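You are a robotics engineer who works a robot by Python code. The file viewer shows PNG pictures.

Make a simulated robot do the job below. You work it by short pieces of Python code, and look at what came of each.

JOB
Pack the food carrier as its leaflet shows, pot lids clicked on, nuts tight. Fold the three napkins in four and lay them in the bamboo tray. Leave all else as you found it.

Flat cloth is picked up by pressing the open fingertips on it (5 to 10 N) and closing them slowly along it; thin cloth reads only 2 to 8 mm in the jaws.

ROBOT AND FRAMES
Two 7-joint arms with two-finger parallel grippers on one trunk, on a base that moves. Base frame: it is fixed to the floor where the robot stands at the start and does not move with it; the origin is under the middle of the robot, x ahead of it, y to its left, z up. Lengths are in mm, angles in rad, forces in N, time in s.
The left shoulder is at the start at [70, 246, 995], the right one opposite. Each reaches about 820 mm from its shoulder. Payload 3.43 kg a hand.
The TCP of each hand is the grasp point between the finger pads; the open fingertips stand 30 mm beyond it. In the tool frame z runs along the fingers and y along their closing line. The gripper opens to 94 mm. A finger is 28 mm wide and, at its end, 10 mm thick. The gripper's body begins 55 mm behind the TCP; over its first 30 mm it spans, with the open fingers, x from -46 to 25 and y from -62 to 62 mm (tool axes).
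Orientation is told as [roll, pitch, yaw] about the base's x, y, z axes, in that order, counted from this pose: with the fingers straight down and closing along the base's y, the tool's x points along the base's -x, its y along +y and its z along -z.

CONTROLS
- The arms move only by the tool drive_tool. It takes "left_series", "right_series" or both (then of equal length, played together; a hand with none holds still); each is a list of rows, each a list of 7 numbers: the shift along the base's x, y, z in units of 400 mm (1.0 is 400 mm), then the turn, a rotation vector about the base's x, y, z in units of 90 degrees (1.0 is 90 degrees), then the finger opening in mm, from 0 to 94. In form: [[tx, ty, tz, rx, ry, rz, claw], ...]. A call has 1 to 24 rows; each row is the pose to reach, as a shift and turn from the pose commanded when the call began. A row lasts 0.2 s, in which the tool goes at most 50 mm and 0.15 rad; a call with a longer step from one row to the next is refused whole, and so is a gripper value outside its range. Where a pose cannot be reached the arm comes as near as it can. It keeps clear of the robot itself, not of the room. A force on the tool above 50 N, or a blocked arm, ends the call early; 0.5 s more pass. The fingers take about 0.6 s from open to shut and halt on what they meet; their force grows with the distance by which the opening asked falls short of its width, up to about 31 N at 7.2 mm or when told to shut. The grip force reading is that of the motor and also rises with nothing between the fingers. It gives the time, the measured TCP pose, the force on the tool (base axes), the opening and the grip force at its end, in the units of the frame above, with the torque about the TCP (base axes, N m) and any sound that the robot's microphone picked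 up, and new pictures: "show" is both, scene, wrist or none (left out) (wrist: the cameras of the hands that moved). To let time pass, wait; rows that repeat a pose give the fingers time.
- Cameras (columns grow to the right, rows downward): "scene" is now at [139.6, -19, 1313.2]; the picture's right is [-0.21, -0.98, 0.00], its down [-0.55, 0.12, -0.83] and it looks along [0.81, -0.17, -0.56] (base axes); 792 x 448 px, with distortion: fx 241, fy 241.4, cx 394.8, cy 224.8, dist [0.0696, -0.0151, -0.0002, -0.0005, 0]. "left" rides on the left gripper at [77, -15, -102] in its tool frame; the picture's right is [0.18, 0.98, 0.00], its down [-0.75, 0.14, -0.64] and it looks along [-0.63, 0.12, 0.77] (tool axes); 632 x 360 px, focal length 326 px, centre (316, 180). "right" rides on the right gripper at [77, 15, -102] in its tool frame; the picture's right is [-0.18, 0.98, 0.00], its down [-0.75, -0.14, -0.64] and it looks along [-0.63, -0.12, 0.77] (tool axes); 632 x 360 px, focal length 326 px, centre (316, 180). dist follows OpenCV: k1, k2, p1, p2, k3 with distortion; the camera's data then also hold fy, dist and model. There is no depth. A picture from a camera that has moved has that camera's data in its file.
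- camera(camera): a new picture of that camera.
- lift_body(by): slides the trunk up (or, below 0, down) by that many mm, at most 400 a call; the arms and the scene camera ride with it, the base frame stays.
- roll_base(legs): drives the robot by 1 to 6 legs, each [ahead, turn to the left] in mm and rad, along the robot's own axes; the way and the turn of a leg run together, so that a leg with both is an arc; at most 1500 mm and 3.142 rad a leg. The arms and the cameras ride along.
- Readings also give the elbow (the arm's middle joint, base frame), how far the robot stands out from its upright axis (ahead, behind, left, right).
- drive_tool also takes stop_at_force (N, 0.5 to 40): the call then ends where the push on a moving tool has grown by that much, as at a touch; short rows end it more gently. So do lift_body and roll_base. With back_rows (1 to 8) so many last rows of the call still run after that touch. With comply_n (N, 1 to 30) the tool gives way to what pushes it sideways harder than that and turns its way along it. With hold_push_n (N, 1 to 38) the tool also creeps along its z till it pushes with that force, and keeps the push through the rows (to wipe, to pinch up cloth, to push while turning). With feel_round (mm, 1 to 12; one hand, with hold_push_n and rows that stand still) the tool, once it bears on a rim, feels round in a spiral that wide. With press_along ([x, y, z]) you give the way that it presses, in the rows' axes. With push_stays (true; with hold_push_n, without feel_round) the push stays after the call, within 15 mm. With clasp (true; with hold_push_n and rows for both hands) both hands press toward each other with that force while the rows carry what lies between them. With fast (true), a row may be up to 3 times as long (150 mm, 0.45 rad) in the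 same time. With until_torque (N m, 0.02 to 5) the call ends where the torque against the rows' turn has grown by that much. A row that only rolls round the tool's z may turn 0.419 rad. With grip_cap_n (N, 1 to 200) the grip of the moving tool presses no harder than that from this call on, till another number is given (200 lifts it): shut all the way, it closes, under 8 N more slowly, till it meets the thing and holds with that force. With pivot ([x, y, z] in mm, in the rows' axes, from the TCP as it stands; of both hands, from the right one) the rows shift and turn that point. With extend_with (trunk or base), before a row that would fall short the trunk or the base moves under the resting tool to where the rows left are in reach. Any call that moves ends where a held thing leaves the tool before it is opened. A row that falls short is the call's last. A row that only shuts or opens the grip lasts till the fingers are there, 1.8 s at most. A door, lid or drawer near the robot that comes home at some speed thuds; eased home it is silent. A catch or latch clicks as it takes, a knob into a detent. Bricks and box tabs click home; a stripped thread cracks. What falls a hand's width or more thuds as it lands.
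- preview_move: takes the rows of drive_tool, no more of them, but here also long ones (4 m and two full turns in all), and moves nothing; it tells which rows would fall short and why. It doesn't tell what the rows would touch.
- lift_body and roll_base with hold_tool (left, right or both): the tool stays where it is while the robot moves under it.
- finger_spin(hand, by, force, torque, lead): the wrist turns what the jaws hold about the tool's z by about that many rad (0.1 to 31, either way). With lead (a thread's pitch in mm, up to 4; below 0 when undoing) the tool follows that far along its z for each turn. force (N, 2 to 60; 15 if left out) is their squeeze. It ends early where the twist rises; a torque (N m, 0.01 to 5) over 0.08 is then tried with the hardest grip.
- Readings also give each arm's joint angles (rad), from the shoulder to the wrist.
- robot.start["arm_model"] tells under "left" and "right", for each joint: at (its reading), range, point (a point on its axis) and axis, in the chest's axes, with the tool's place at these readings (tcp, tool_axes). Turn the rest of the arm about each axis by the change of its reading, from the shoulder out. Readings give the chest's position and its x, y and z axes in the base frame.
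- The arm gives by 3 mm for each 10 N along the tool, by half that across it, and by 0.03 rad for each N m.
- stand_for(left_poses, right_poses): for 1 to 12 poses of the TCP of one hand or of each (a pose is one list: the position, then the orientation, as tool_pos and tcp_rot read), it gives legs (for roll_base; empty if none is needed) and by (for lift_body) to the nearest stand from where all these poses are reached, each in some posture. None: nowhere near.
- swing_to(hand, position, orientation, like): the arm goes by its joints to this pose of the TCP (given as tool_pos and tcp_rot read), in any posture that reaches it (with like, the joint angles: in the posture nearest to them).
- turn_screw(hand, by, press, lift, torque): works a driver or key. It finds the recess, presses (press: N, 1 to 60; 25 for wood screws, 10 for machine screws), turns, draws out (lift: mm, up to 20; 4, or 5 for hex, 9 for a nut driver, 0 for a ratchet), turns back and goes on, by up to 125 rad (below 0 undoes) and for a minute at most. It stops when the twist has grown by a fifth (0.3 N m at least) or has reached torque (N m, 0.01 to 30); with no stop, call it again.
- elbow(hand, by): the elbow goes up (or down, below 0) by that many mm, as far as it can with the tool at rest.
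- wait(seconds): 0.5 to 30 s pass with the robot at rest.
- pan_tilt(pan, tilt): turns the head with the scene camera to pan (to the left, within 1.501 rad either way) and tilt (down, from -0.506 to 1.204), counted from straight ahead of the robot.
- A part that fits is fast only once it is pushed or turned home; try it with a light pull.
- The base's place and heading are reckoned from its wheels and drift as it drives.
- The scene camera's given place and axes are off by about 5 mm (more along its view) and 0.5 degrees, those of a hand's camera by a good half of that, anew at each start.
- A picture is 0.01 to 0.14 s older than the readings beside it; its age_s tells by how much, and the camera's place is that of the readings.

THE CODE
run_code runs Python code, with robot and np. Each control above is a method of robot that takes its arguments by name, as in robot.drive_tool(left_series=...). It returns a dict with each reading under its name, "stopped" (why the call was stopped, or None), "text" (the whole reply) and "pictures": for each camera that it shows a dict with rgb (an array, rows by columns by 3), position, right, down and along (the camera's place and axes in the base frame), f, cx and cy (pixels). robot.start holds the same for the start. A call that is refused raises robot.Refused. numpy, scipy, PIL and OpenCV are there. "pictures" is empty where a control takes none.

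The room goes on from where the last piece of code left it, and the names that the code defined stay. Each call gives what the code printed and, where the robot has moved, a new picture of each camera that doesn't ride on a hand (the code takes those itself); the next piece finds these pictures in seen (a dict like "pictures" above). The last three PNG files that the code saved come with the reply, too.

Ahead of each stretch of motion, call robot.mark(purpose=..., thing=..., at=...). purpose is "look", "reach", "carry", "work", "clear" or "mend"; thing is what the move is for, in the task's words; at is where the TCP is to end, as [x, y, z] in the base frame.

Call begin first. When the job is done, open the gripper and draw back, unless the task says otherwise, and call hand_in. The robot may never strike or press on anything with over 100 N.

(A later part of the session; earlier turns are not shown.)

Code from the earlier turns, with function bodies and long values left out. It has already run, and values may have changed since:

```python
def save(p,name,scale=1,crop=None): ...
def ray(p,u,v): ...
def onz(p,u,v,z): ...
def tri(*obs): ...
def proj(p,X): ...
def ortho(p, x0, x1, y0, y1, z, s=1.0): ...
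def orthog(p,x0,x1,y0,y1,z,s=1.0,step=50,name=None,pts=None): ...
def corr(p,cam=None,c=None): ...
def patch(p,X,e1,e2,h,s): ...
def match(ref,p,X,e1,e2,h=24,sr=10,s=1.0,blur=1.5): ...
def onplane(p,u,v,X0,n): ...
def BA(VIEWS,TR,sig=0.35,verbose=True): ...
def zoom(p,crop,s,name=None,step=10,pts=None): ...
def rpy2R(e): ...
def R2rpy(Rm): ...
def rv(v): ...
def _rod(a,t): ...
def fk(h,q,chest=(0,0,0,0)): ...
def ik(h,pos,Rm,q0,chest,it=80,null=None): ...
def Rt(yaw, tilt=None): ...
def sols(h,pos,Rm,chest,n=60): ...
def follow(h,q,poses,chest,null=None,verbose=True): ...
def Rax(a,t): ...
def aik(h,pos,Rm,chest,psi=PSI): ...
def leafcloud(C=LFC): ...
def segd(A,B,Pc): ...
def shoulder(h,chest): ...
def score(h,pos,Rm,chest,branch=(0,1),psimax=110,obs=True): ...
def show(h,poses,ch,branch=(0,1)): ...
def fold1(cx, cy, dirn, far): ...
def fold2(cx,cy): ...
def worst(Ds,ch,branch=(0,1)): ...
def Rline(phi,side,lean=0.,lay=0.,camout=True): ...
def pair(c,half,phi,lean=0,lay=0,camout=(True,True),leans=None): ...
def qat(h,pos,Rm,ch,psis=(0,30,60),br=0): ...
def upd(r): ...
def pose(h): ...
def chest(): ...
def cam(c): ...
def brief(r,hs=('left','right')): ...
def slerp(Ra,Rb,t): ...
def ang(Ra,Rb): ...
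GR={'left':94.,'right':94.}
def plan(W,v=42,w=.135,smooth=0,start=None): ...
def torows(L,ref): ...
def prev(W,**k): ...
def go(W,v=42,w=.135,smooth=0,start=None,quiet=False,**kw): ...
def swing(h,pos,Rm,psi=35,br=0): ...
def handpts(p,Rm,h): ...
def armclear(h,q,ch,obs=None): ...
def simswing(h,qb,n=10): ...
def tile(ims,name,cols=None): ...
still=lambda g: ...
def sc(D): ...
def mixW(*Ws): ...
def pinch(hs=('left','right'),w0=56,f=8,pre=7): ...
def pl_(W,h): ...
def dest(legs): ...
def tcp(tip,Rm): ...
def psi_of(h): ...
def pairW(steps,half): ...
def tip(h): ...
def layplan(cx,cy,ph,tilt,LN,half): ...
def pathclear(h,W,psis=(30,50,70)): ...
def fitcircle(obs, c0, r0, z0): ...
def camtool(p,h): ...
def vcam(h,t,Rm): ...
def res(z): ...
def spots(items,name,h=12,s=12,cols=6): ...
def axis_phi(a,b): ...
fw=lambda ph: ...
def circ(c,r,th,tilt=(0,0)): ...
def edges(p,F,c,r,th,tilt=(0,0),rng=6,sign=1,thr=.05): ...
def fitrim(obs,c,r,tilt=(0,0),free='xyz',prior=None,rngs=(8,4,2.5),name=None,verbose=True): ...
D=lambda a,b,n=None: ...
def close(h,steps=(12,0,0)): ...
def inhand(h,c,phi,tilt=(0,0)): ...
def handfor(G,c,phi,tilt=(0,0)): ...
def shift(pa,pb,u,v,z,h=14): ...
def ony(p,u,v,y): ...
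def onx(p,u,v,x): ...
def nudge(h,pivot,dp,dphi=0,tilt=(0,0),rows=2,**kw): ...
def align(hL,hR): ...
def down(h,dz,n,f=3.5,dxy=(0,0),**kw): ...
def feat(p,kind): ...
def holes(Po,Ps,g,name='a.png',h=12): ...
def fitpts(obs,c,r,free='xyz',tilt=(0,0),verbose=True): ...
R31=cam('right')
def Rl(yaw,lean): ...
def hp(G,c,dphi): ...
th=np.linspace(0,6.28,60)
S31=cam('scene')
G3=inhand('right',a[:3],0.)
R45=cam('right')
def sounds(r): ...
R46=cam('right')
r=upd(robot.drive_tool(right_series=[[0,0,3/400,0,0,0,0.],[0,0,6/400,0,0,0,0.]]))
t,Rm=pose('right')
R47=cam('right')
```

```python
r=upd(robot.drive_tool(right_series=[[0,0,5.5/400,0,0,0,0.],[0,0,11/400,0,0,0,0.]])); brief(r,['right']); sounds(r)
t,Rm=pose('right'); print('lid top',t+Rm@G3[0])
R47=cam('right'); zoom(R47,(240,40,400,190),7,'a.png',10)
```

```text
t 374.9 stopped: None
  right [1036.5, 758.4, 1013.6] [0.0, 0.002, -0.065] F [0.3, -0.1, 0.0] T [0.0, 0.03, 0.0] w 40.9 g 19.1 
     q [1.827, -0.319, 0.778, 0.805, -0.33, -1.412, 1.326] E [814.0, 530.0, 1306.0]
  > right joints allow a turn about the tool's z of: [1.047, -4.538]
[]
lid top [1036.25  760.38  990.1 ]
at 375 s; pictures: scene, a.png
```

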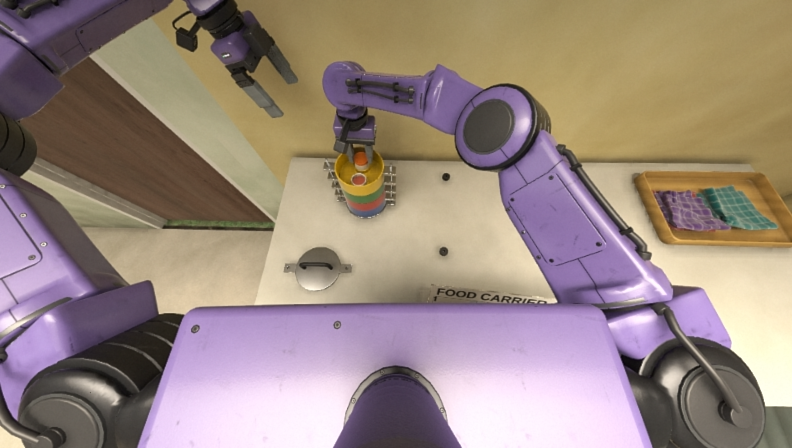

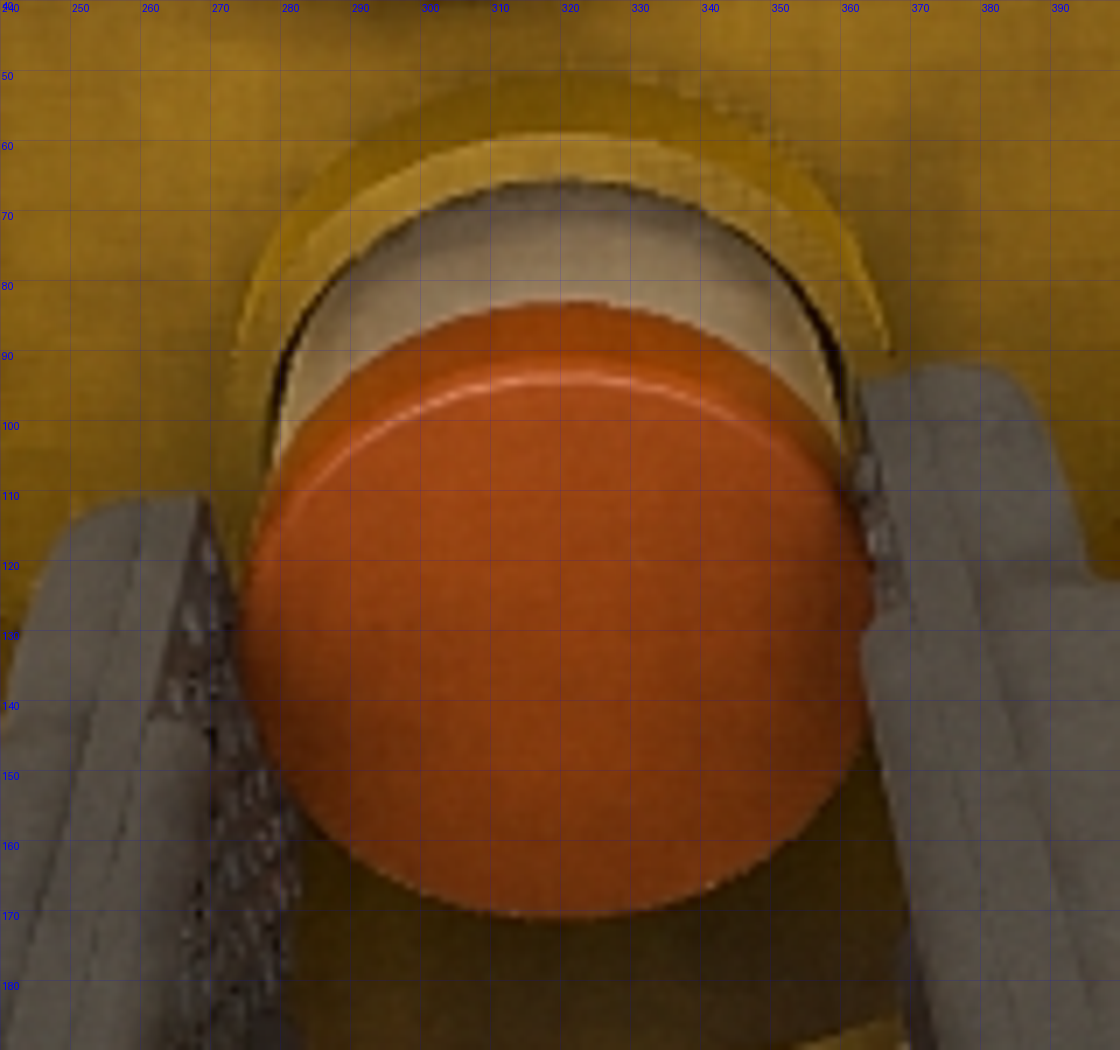

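```python
robot.mark(purpose='clear',thing='first pot lid',at=[1033.,755.,1075.])
r=upd(robot.drive_tool(right_series=[[0,0,-3/400,0,0,0,0.],[0,0,-6/400,0,0,0,0.],[0,0,-6/400,0,0,0,48.],[0,0,-6/400,0,0,0,48.],[0,0,22/400,0,0,0,48.],[-4/400,-4/400,58/400,0,0,0,48.]])); GR['right']=48; brief(r,['right']); sounds(r)
R48=cam('right'); save(R48,'a.png'); L48=cam('left'); save(L48,'b.png')
print('psi left',psi_of('left'))
for nm,P in (('near pot',[974,764,1009]),('cover',[763,899,870]),('coverOn',[1003.5,762,1070])):
    for y in (-3.21,-1.64,-.068):
        print(nm,y,np.round(qat('left',P,Rt(y),chest(),(30,))[0],2))
gl=np.array([633.3,779.,832.5]); RL1=Rt(-1.57)
WL={'left':[(np.array([940,930,1120.]),Rline(-.1,1,.15,0),70),(np.array([790,850,985.]),RL1,58),(np.array([680,795,900.]),RL1,56),(gl+[0,0,32],RL1,56),(gl,RL1,52)]}
prev(WL)
```

```text
t 377.0 stopped: None
  right [1032.6, 754.8, 1071.4] [0.002, 0.0, -0.065] F [-0.2, -0.1, -0.1] T [0.0, -0.04, -0.01] w 47.9 g 0.1 
     q [1.967, -0.279, 0.815, 0.887, -0.25, -1.482, 1.358] E [808.0, 520.0, 1345.0]
  > right joints allow a turn about the tool's z of: [1.047, -4.712]
[]
psi left 70.0
near pot -3.21 [ 2.23  0.15  0.56  1.7  -0.51 -0.94 -2.13]
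near pot -1.64 [ 2.23  0.15  0.56  1.7  -0.51 -0.94 -0.56]
near pot -0.068 [ 2.23  0.15  0.56  1.7  -0.51 -0.94  1.02]
cover -3.21 [ 2.1   0.46  0.17  2.36 -2.04 -0.54 -1.17]
cover -1.64 [ 2.1   0.46  0.17  2.36 -2.04 -0.54  0.4 ]
cover -0.068 [ 2.1   0.46  0.17  2.36 -2.04 -0.54  1.97]
coverOn -3.21 [ 2.3   0.15  0.59  1.58 -0.35 -1.13 -2.18]
coverOn -1.64 [ 2.3   0.15  0.59  1.58 -0.35 -1.13 -0.61]
coverOn -0.068 [ 2.3   0.15  0.59  1.58 -0.35 -1.13  0.96]
preview 17 rows: left hand would fall short: row 12, 13, 14, 15, 16 (row 12: joint 4 at its end (1 is at the shoulder); short by 36.0 mm and 0.0 rad; another posture of the arm reaches the last pose; with extend_with the robot looks for a place from which the rows are in reach)
at 377 s; pictures: scene, a.png, b.png
```

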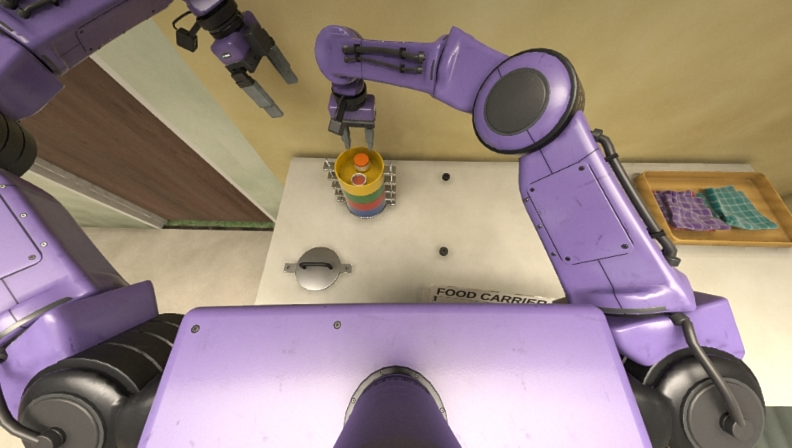

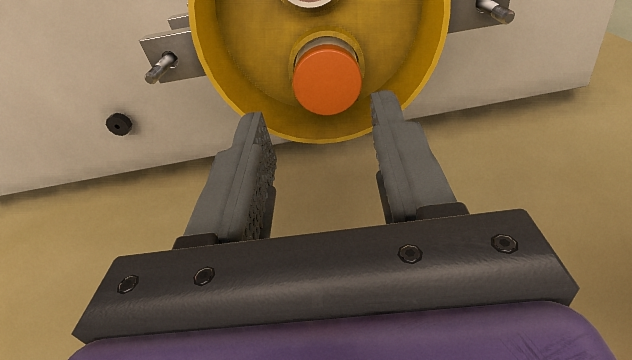

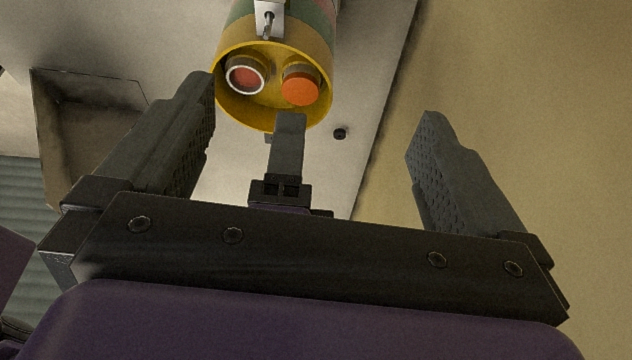

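```python
for yaw in (-1.57,-1.0):
  RL1=Rt(yaw)
  WL={'left':[(np.array([940,920,1120.]),Rline(-.1,1,.15,0),70),(np.array([830,820,975.]),RL1,58),(np.array([750,770,880.]),RL1,56),(np.array([680,768,856.]),RL1,56),(gl+[6,-2,16],RL1,56),(gl,RL1,52,2)]}
  prev(WL)
print([round(float(np.linalg.norm(w[0]+[0,0,190]-shoulder('left',chest())))) for w in WL['left']])
```

```text
preview 19 rows: every row is in reach
preview 20 rows: every row is in reach
[399, 313, 312, 289, 274, 284]
at 377 s; pictures: scene
```

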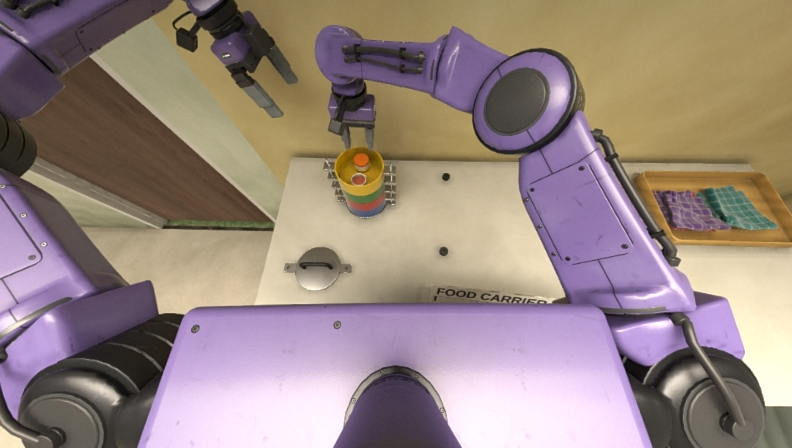

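```python
RL1=Rt(-1.57)
pO=np.array([1020,610,1165.]); RO=Rline(-.12,-1,.45,0)
t,Rm=pose('right')
WW={'left':[(np.array([940,920,1120.]),Rline(-.1,1,.15,0),70),(np.array([830,820,975.]),RL1,58),(np.array([750,770,880.]),RL1,56),(np.array([680,768,856.]),RL1,56),(gl+[3,-1,17],RL1,56)],
    'right':[(t+(pO-t)*k+[0,0,0],slerp(Rm,RO,k),g) for k,g in ((.22,60),(.55,80),(.8,94),(.93,94),(1,94))]}
if prev(WW):
    robot.mark(purpose='reach',thing='second pot lid',at=gl.tolist())
    go(WW,smooth=1)
    L49=cam('left'); R49=cam('right'); S33=cam('scene'); save(R49,'b.png'); u,v=proj(L49,[633.3,779,809])[0]; print(u,v)
    zoom(L49,(int(u)-60,max(0,int(v)-60),int(u)+60,int(v)+50),8,'c.png',10)
```

```text
preview 17 rows: every row is in reach
t 380.9 stopped: None
  left [636.1, 777.1, 849.8] [0.0, 0.0, -1.567] F [0.1, -0.3, -0.1] T [0.03, 0.01, 0.03] w 57.0 g 0.1 
     q [1.503, 0.361, 0.651, 2.449, -2.061, -1.279, 1.122] E [819.0, 997.0, 1216.0]
  right [1019.6, 609.8, 1164.9] [-0.005, -0.447, 1.45] F [-1.7, -1.0, 1.9] T [0.03, -0.18, -0.1] w 93.9 g 0.0 
     q [1.998, 0.604, 1.236, 1.597, -0.621, -1.297, -0.225] E [786.0, 278.0, 1355.0]
  > left joints allow a turn about the tool's z of: [2.793, -2.094]
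  > right joints allow a turn about the tool's z of: [4.189, -3.316]
314.1862969032475 100.54963467872244
at 381 s; pictures: scene, b.png, c.png
```

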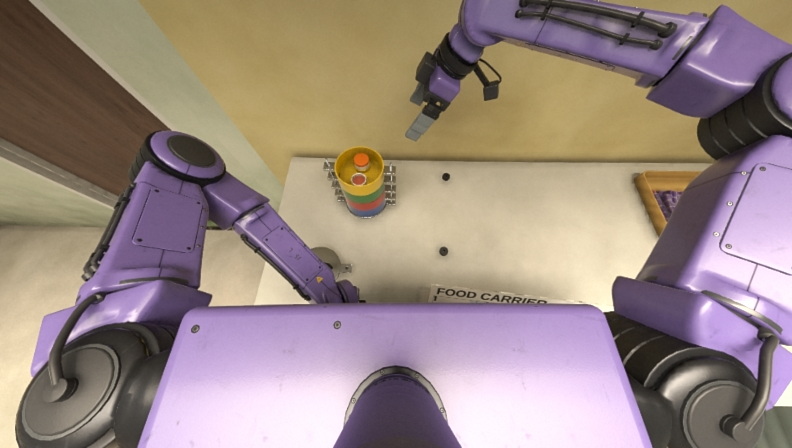

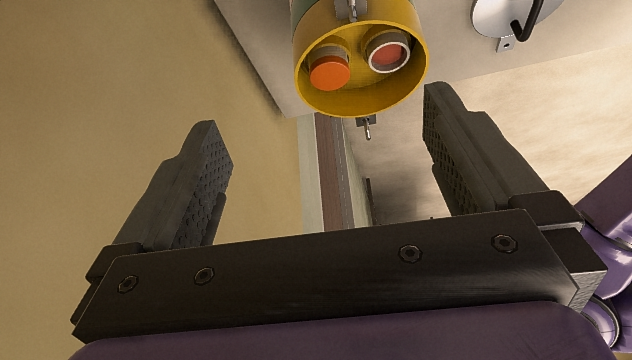

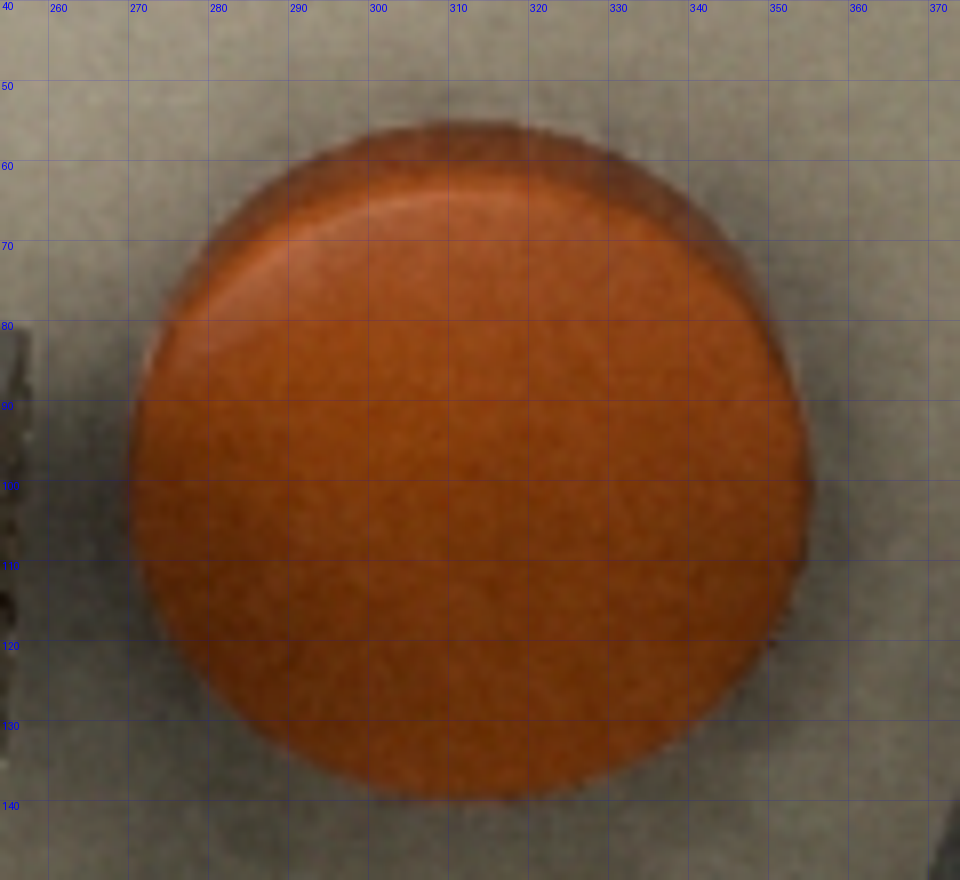

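```python
a=fitpts([(L49,[(312,61.5),(269.8,100),(355.6,100),(312,140.2),(281,127),(345,127.5)],0,0),(L49,[(312,55),(290,61.5),(335,61.5)],0,-9)],[633.3,779,809],21.,free='xyr')
gl=np.array([a[0],a[1],832.4]); print(gl)
go({'left':[(gl+[0,0,9],RL1,54,1),(gl,RL1,52,2)]})
r=upd(robot.drive_tool(left_series=[still(0),still(0)],grip_cap_n=22)); GR['left']=0; brief(r,['left'])
L50=cam('left'); zoom(L50,(245,50,385,180),7,'a.png',10)
zoom(R49,(290,10,430,120),8,'b.png',10)
```

```text
fit [633.01 776.79 809.    21.2 ] [0.0, 0.0] res [0.5, 0.2, 0.0, -0.1, -0.1, 0.2, -0.1, -0.2, -0.4]
[633.01 776.79 832.4 ]
t 381.9 stopped: None
  left [633.6, 777.9, 832.5] [0.0, 0.002, -1.576] F [0.3, 0.0, -0.1] T [-0.01, 0.04, 0.04] w 53.0 g 0.0 
     q [1.456, 0.344, 0.628, 2.402, -2.108, -1.264, 1.119] E [818.0, 993.0, 1202.0]
  > left joints allow a turn about the tool's z of: [2.618, -2.269]
t 382.9 stopped: None
  left [633.7, 778.0, 832.3] [0.0, 0.002, -1.576] F [0.0, 0.2, 0.0] T [-0.03, 0.02, 0.05] w 40.9 g 20.3 
     q [1.456, 0.344, 0.628, 2.402, -2.108, -1.262, 1.119] E [818.0, 993.0, 1202.0]
  > left joints allow a turn about the tool's z of: [2.618, -2.269]
at 383 s; pictures: scene, a.png, b.png
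```

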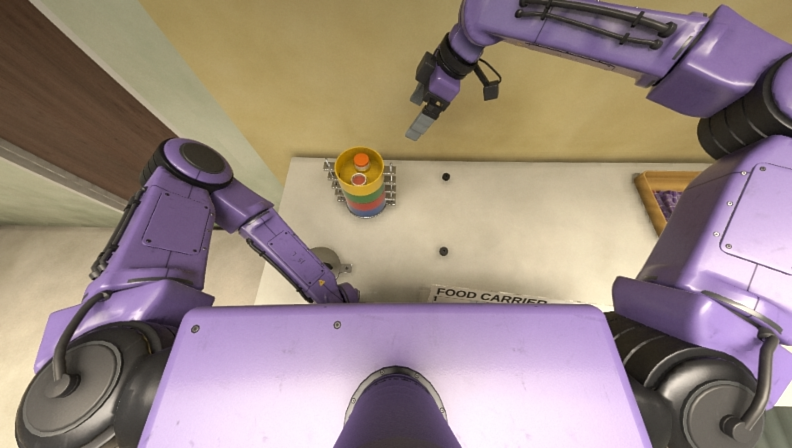

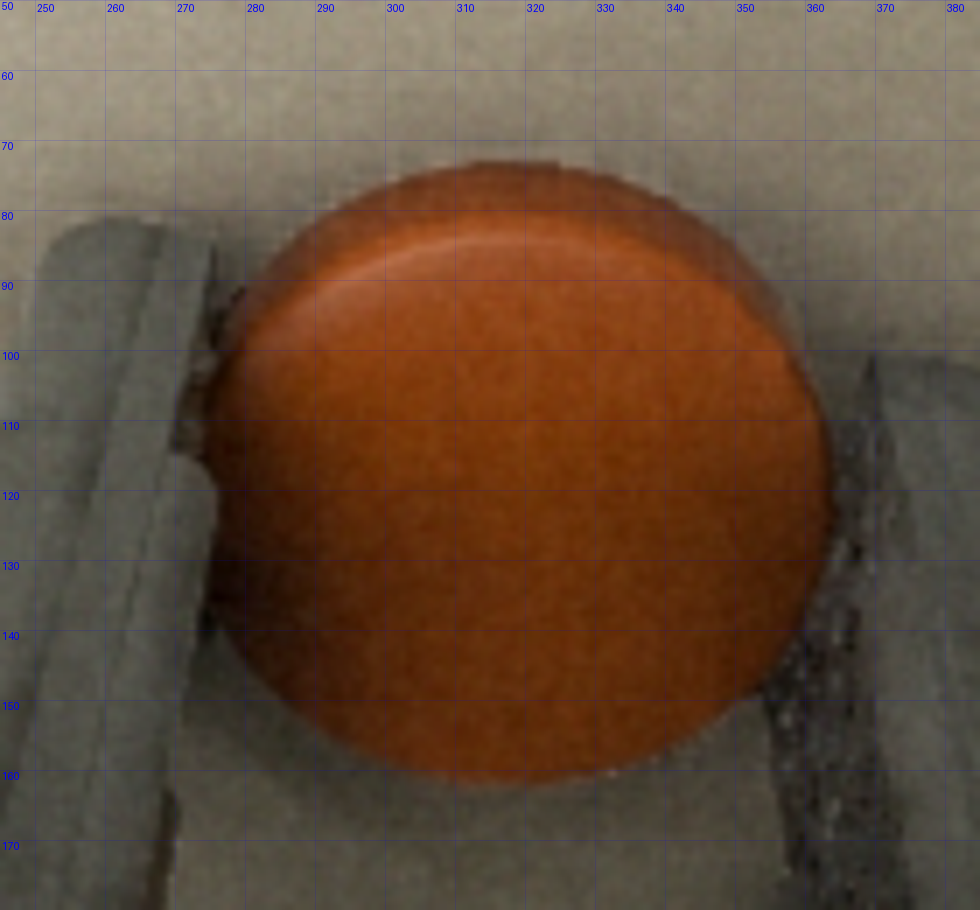

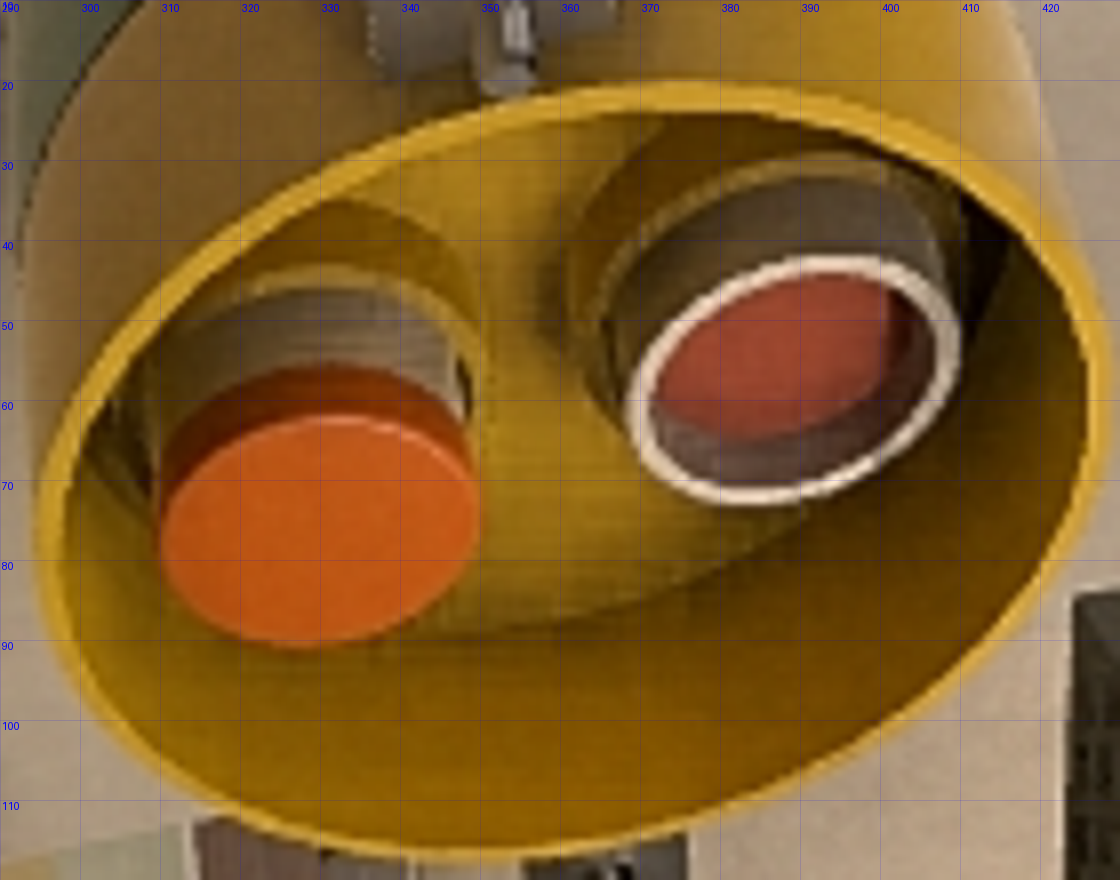

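```python
a=fitpts([(L50,[(317,80.6),(363.8,120),(317,162.4),(285,149.5),(345,153.5)],0,0),(L50,[(318,73),(293,80.5),(343,80.3)],0,-9)],[633.3,777,809],21.,free='xyr')
G4=inhand('left',a[:3],0.); print(G4[0])
dY=-0.068+1.576
cL=np.array([973.5,763.7,975.2+9])
pts=[(a[:3]+[5,-2,16],0,2),(np.array([690,765,840.]),.1,1),(np.array([790,760,905.]),.55,1),(np.array([870,762,1015.]),1.1,1),(cL+[-40,0,62],dY-.1,1),(cL+[-3,0,40],dY,1),(cL+[0,0,10],dY,2)]
W={'left':[hp(G4,c,d)+(0,n) for c,d,n in pts]}
if prev(W,v=40):
    robot.mark(purpose='carry',thing='second pot lid onto the near pot',at=hp(G4,cL,dY)[0].tolist())
    go(W,v=40,w=.13)
    R51=cam('right'); L51=cam('left')
    t,Rm=pose('left'); pc=t+Rm@G4[0]; print(pc)
    zoom(L51,(240,30,400,180),7,'a.png',10,pts=np.r_[proj(L51,circ(cL-[0,0,9],20.7,th,(0,0))),proj(L51,circ(cL-[0,0,9],18.2,th,(0,0)))])
    zoom(R51,(340,10,440,110),10,'b.png',10)
```

```text
fit [633.29 776.88 809.    20.97] [0.0, 0.0] res [0.9, 0.0, 0.6, -0.1, -0.4, -0.1, -0.5, -0.3]
[-1.17 -0.4  23.3 ]
preview 20 rows: every row is in reach
t 387.5 stopped: None
  left [972.0, 763.9, 1017.2] [0.0, 0.003, -0.068] F [-0.3, -0.1, -0.4] T [0.02, -0.05, 0.03] w 40.9 g 20.3 
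     q [1.99, 0.436, 0.922, 1.716, -0.86, -1.283, 1.346] E [800.0, 1012.0, 1354.0]
  > left joints allow a turn about the tool's z of: [4.712, -2.618]
[973.07 763.43 993.9 ]
at 388 s; pictures: scene, a.png, b.png
```

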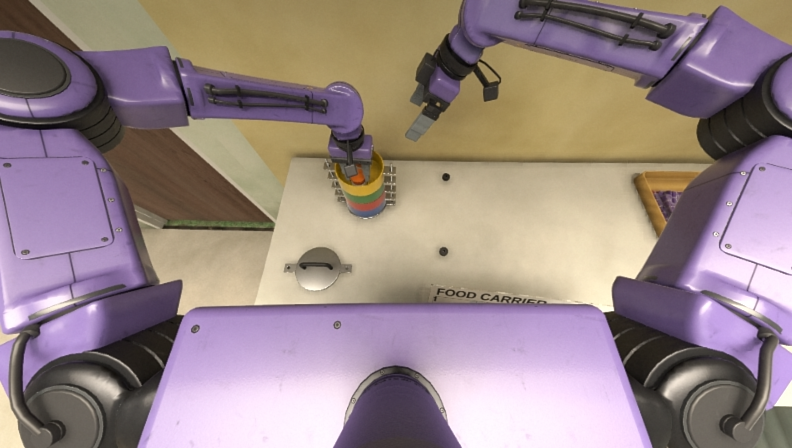

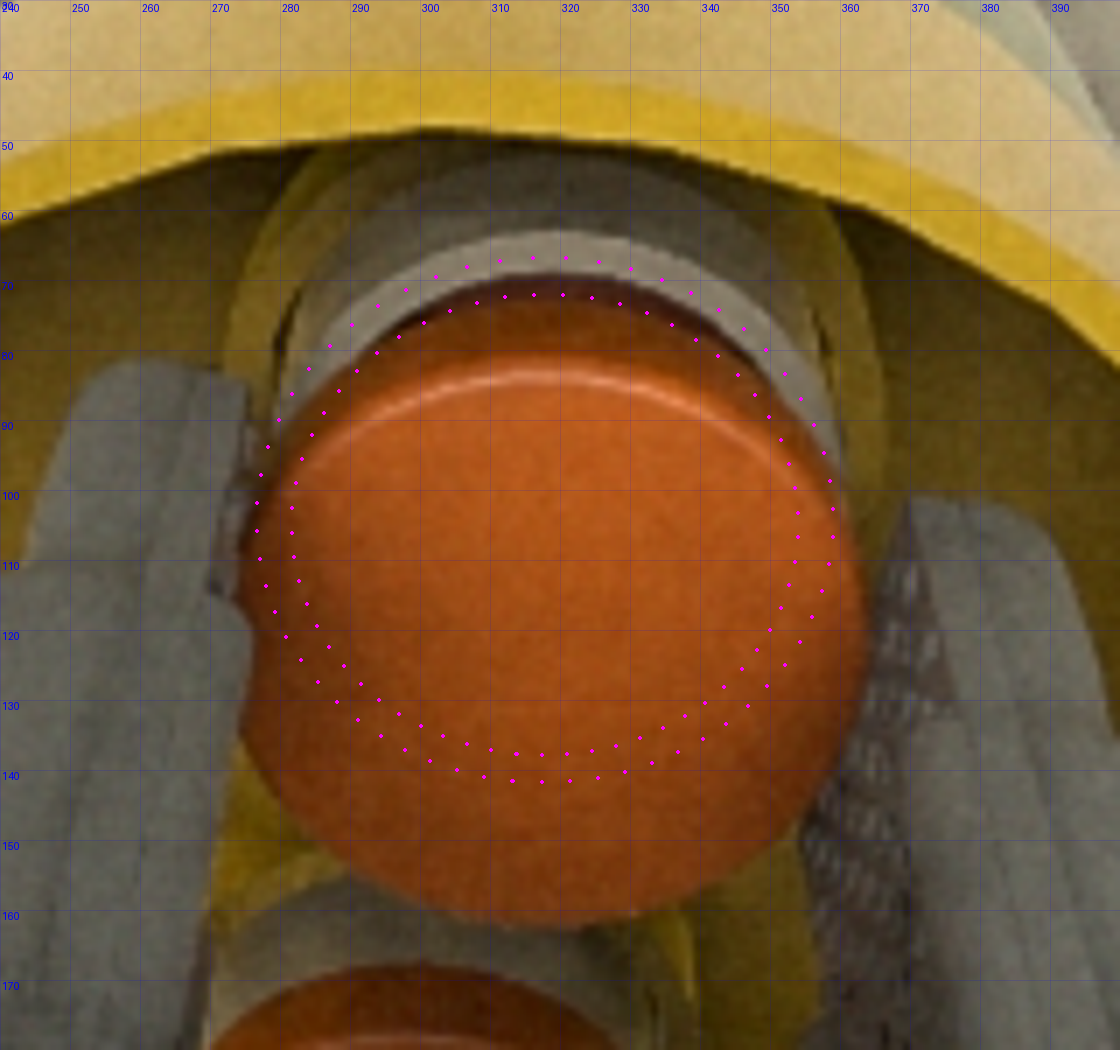

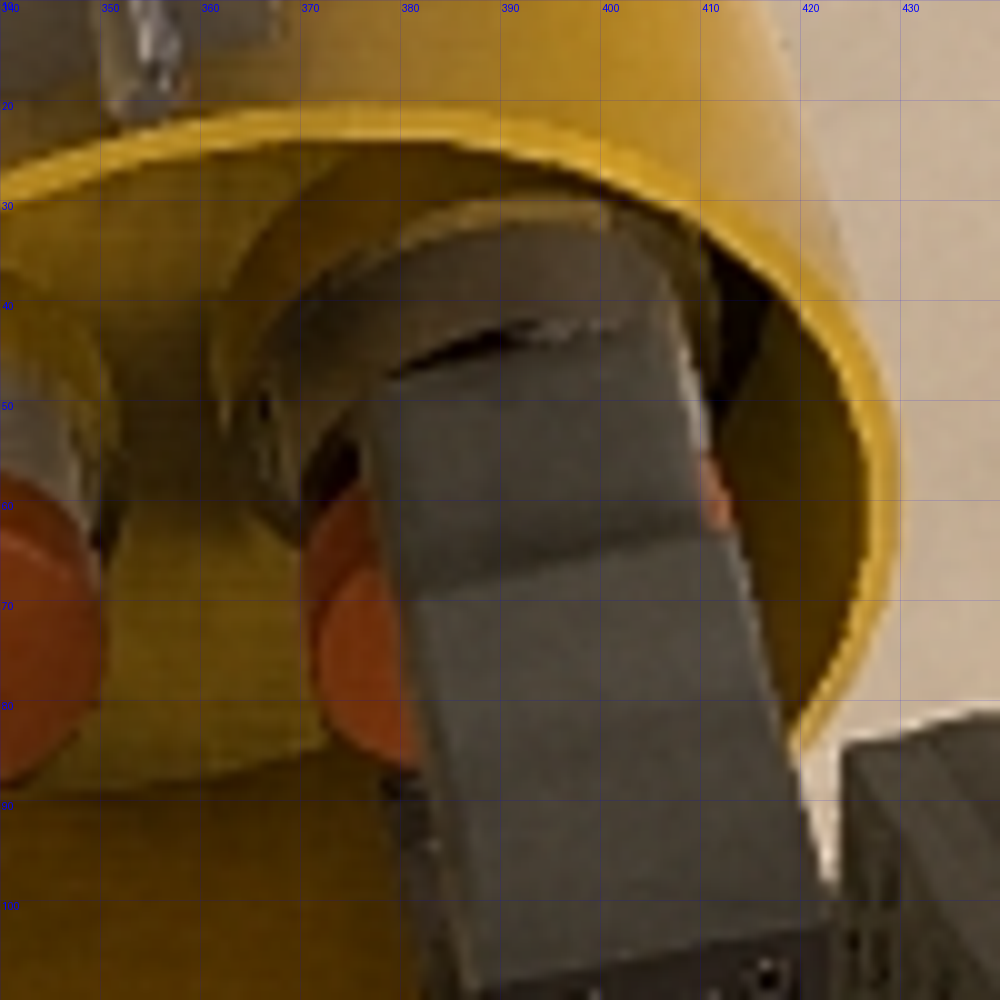

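```python
po=fitpts([(L51,[(319,63),(295,70.3),(343,70.3),(285,79),(355,84)],0,0),(L51,[(319,68.8),(300,74.2),(343,78)],-2.5,0)],[973.5,763.7,975.2],20.8,free='xy')
lb=fitpts([(L51,[(318,73),(293,80.5),(343,80.3)],0,-9),(L51,[(317,162.6),(285,149.5),(345,153.5),(363.8,120)],0,0)],pc,21.,free='xy')
print('pot-lid',po[:2]-lb[:2])
pr=fitpts([(R49,[(368,61),(395,41.6),(410,54),(384,73.2),(378,47),(402,67)],0,0)],[973.5,763.7,975.2],20.8,free='xy')
lr=fitpts([(R51,[(371.5,75),(374.5,82.7),(381,86.5),(374,68.5)],0,0),(R51,[(370,66),(373,60.5),(411,56.5)],0,-9)],pc,21.,free='xy')
print('pot-lid',pr[:2]-lr[:2])
```

```text
fit [972.08 763.81 975.2   20.8 ] [0.0, 0.0] res [0.6, -0.0, 0.4, 0.0, -0.3, 0.1, -0.6, -0.4]
fit [972.92 763.58 993.9   21.  ] [0.0, 0.0] res [0.2, -0.3, -0.1, 0.5, -0.4, -0.6, -0.0]
pot-lid [-0.84  0.22]
fit [972.75 765.67 975.2   20.8 ] [0.0, 0.0] res [0.7, 0.4, 0.5, 0.4, 0.2, 0.5]
fit [973.14 765.46 993.9   21.  ] [0.0, 0.0] res [-0.2, -0.2, 0.3, -0.2, 0.4, 0.2, 0.1]
pot-lid [-0.39  0.2 ]
at 388 s; pictures: none, as the robot has not moved
```

```python
r=down('left',14,7,f=4,dxy=(-.7,.2))
t,Rm=pose('left'); print('lid top',t+Rm@G4[0]); sounds(r)
L52=cam('left'); zoom(L52,(240,30,400,180),6,'a.png',10)
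```

```text
t 389.6 stopped: stopped in row 7 (left hand): the force on the tool changed by as much as was asked; the commanded pose now lies on the row's line, as far along as the tool got
  left [971.6, 763.9, 1007.7] [0.0, 0.003, -0.068] F [0.0, 0.1, 0.7] T [-0.02, -0.02, 0.04] w 40.9 g 20.7 
     q [1.96, 0.438, 0.929, 1.71, -0.888, -1.276, 1.353] E [803.0, 1013.0, 1346.0]
  > left joints allow a turn about the tool's z of: [4.712, -2.618]
  > stopped in row 7 (left hand): the force on the tool changed by as much as was asked; the commanded pose now lies on the row's line, as far along as the tool got
lid top [972.67 763.43 984.4 ]
[]
at 390 s; pictures: scene, a.png
```

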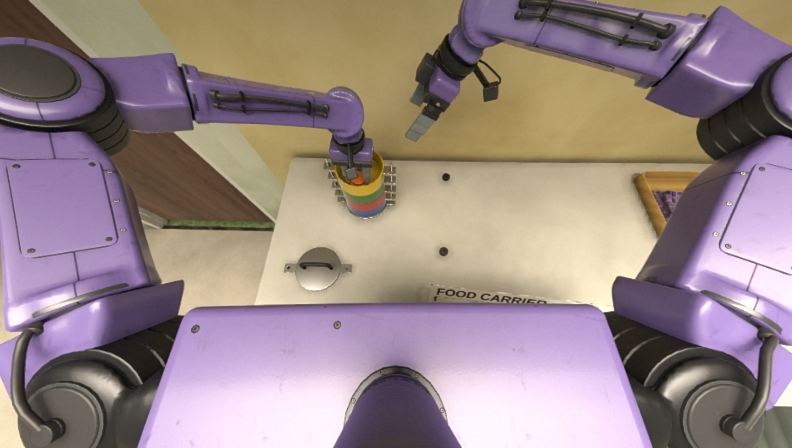

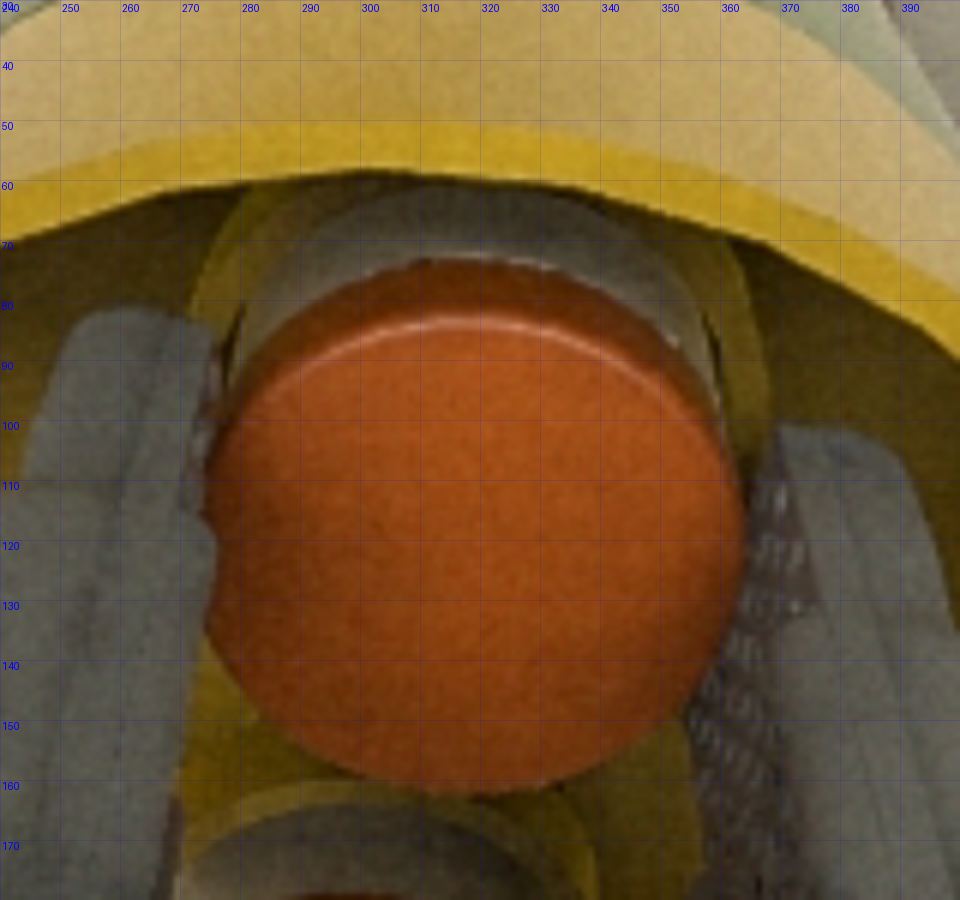

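```python
robot.mark(purpose='work',thing='second pot lid, press home',at=[971.6,763.9,1006.])
r=upd(robot.drive_tool(left_series=[still(0)]*8,hold_push_n=24)); brief(r,['left']); sounds(r)
t,Rm=pose('left'); print('lid top',t+Rm@G4[0])
```

```text
t 391.4 stopped: None
  left [971.0, 763.8, 1006.2] [0.003, -0.007, -0.068] F [-0.6, 3.0, 23.7] T [0.12, 0.03, 0.04] w 40.9 g 20.4 
     q [1.958, 0.429, 0.922, 1.705, -0.899, -1.264, 1.351] E [803.0, 1011.0, 1346.0]
  > left joints allow a turn about the tool's z of: [4.712, -2.618]
  > heard: snap
['heard: snap']
lid top [972.3  763.38 982.91]
at 391 s; pictures: scene
```

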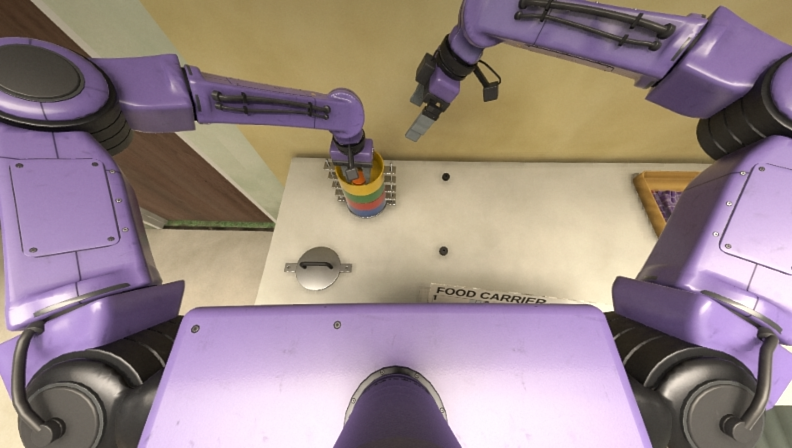

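```python
robot.mark(purpose='work',thing='second pot lid, check with a light pull',at=[971.6,763.9,1011.])
r=upd(robot.drive_tool(left_series=[[0,0,7/400,0,0,0,0.],[0,0,14/400,0,0,0,0.]])); brief(r,['left']); sounds(r)
t,Rm=pose('left'); print('lid top',t+Rm@G4[0])
L53=cam('left'); R53=cam('right'); tile([zoom(L53,(250,40,390,170),5,None,10),zoom(R53,(350,15,430,95),8,None,10)],'a.png')
zoom(R31,(435,0,605,195),5,'b.png',10)
zoom(S31,(275,238,362,298),13,'c.png',5)
```

```text
t 392.4 stopped: None
  left [971.0, 763.8, 1009.4] [0.0, 0.003, -0.07] F [-0.3, -0.1, -0.4] T [0.01, -0.05, 0.02] w 40.9 g 20.7 
     q [1.972, 0.433, 0.918, 1.712, -0.88, -1.269, 1.346] E [802.0, 1012.0, 1349.0]
  > left joints allow a turn about the tool's z of: [4.712, -2.618]
[]
lid top [972.07 763.32 986.1 ]
at 392 s; pictures: scene, a.png, b.png, c.png
```

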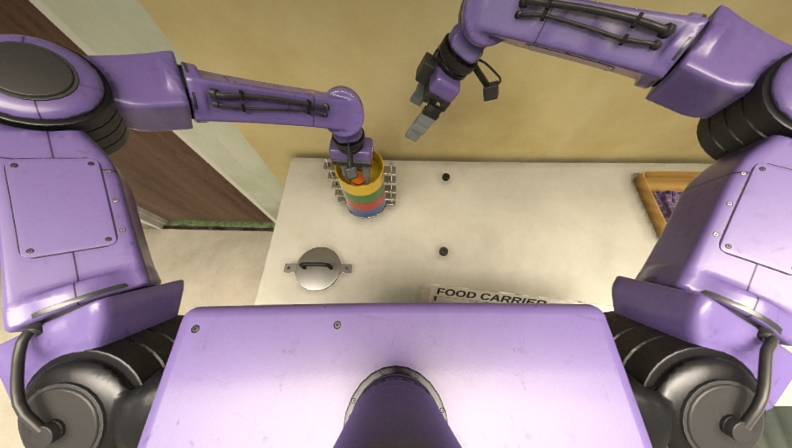

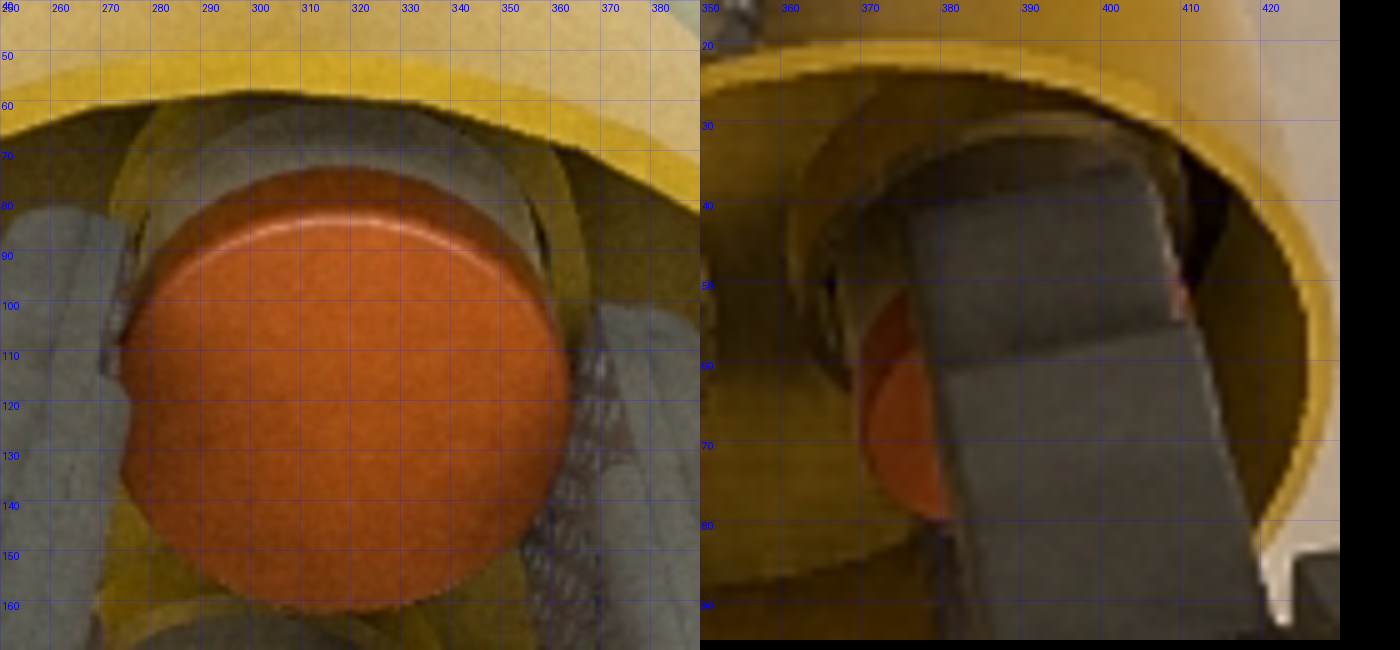

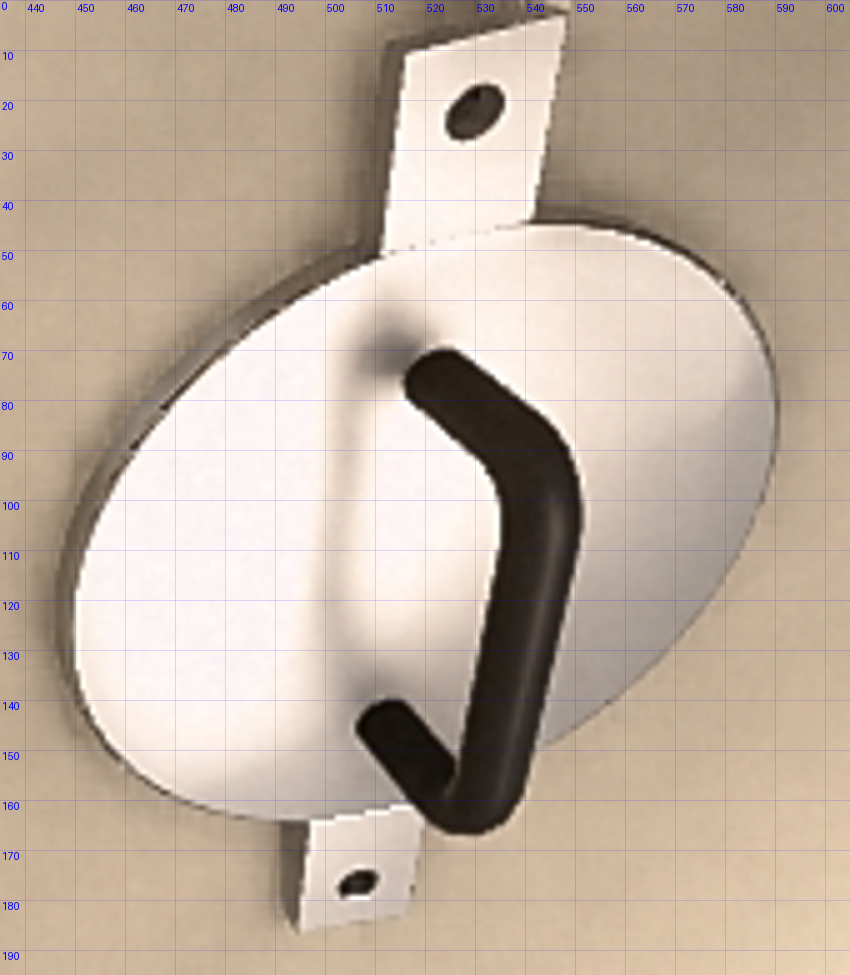

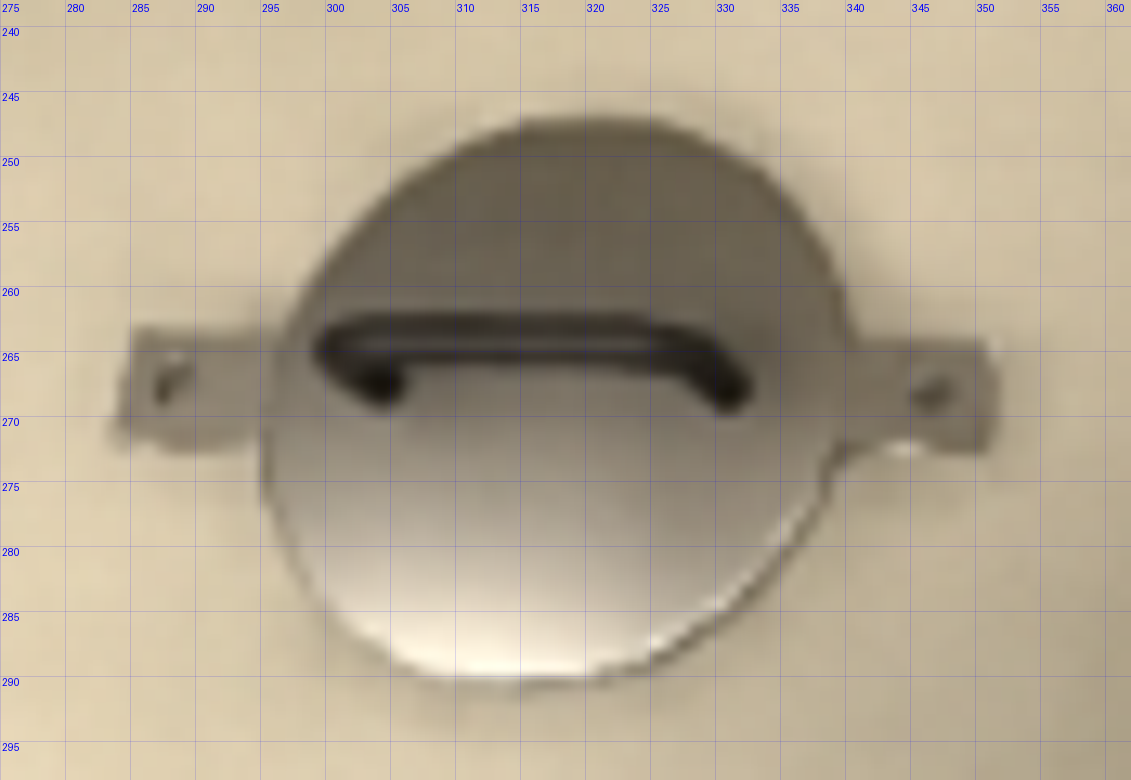

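```python
cR_=tri((R31,530,22.3),(S31,346.7,268.2)); cL_=tri((R31,506.5,176.6),(S31,288.1,267.4)); print(cR_,cL_)
print(onx(R31,541.5,115,762.9),onx(R31,536,145,762.9), onx(S31,315,263.9,762.9))
print(onx(R31,522,76,762.9),onx(R31,512.5,145,762.9))
zoom(R49,(460,0,580,60),9,'a.png',10)
```

```text
(array([762.39, 810.64, 807.36]), [0.4, 0.4]) (array([765.05, 987.43, 807.43]), [0.9, 0.9])
[762.9  878.56 849.04] [762.9  911.32 849.43] [762.9  892.5  857.68]
[762.9  859.1  807.47] [762.9  940.3  807.44]
at 392 s; pictures: a.png
```

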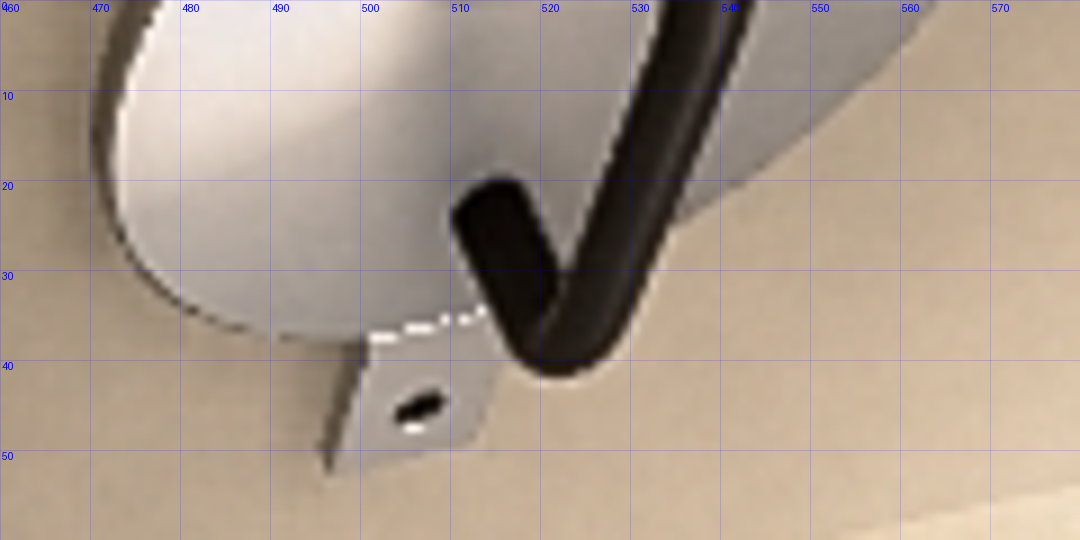

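```python
cc=np.array([763.7,899.0,807.4]); cphi=axis_phi(cL_[0],cR_[0]); print(cphi)
RC=Rt(-np.pi/2+cphi); gcv=np.array([763.7,899.0,858.])
t,Rm=pose('left')
Wa={'left':[(t+[0,0,-3.2],Rm,0,1),(t+[0,0,-3.2],Rm,48,2),(t+[0,0,25],Rm,48,1),(t+[-3,0,60],Rm,48,1)]}
Wb={'left':[(t+[-50,25,68],Rt(-.45),46),(np.array([850,860,1000.]),Rt(-1.15),42),(np.array([790,893,915.]),RC,40),(gcv+[0,0,34],RC,40)]}
if prev(mixW(Wa,Wb)):
    robot.mark(purpose='clear',thing='second pot lid',at=(t+[-3,0,60]).tolist())
    go(Wa,quiet=True)
    L54=cam('left')
    robot.mark(purpose='reach',thing='cover handle',at=gcv.tolist())
    go(Wb,smooth=1)
    L55=cam('left'); R55=cam('right'); S34=cam('scene'); save(L54,'a.png'); save(L55,'b.png'); zoom(R55,(280,0,440,150),7,'c.png',10)
```

```text
-0.015045622300475205
preview 19 rows: every row is in reach
t 397.6 stopped: None
  left [763.5, 898.9, 891.8] [0.0, -0.005, -1.585] F [0.3, -0.5, -0.3] T [0.07, 0.06, 0.04] w 39.0 g 0.1 
     q [1.716, 1.189, 0.719, 2.409, -1.765, -1.253, 0.093] E [670.0, 1172.0, 1256.0]
  > left joints allow a turn about the tool's z of: [3.142, -2.793]
at 398 s; pictures: scene, a.png, b.png, c.png
```

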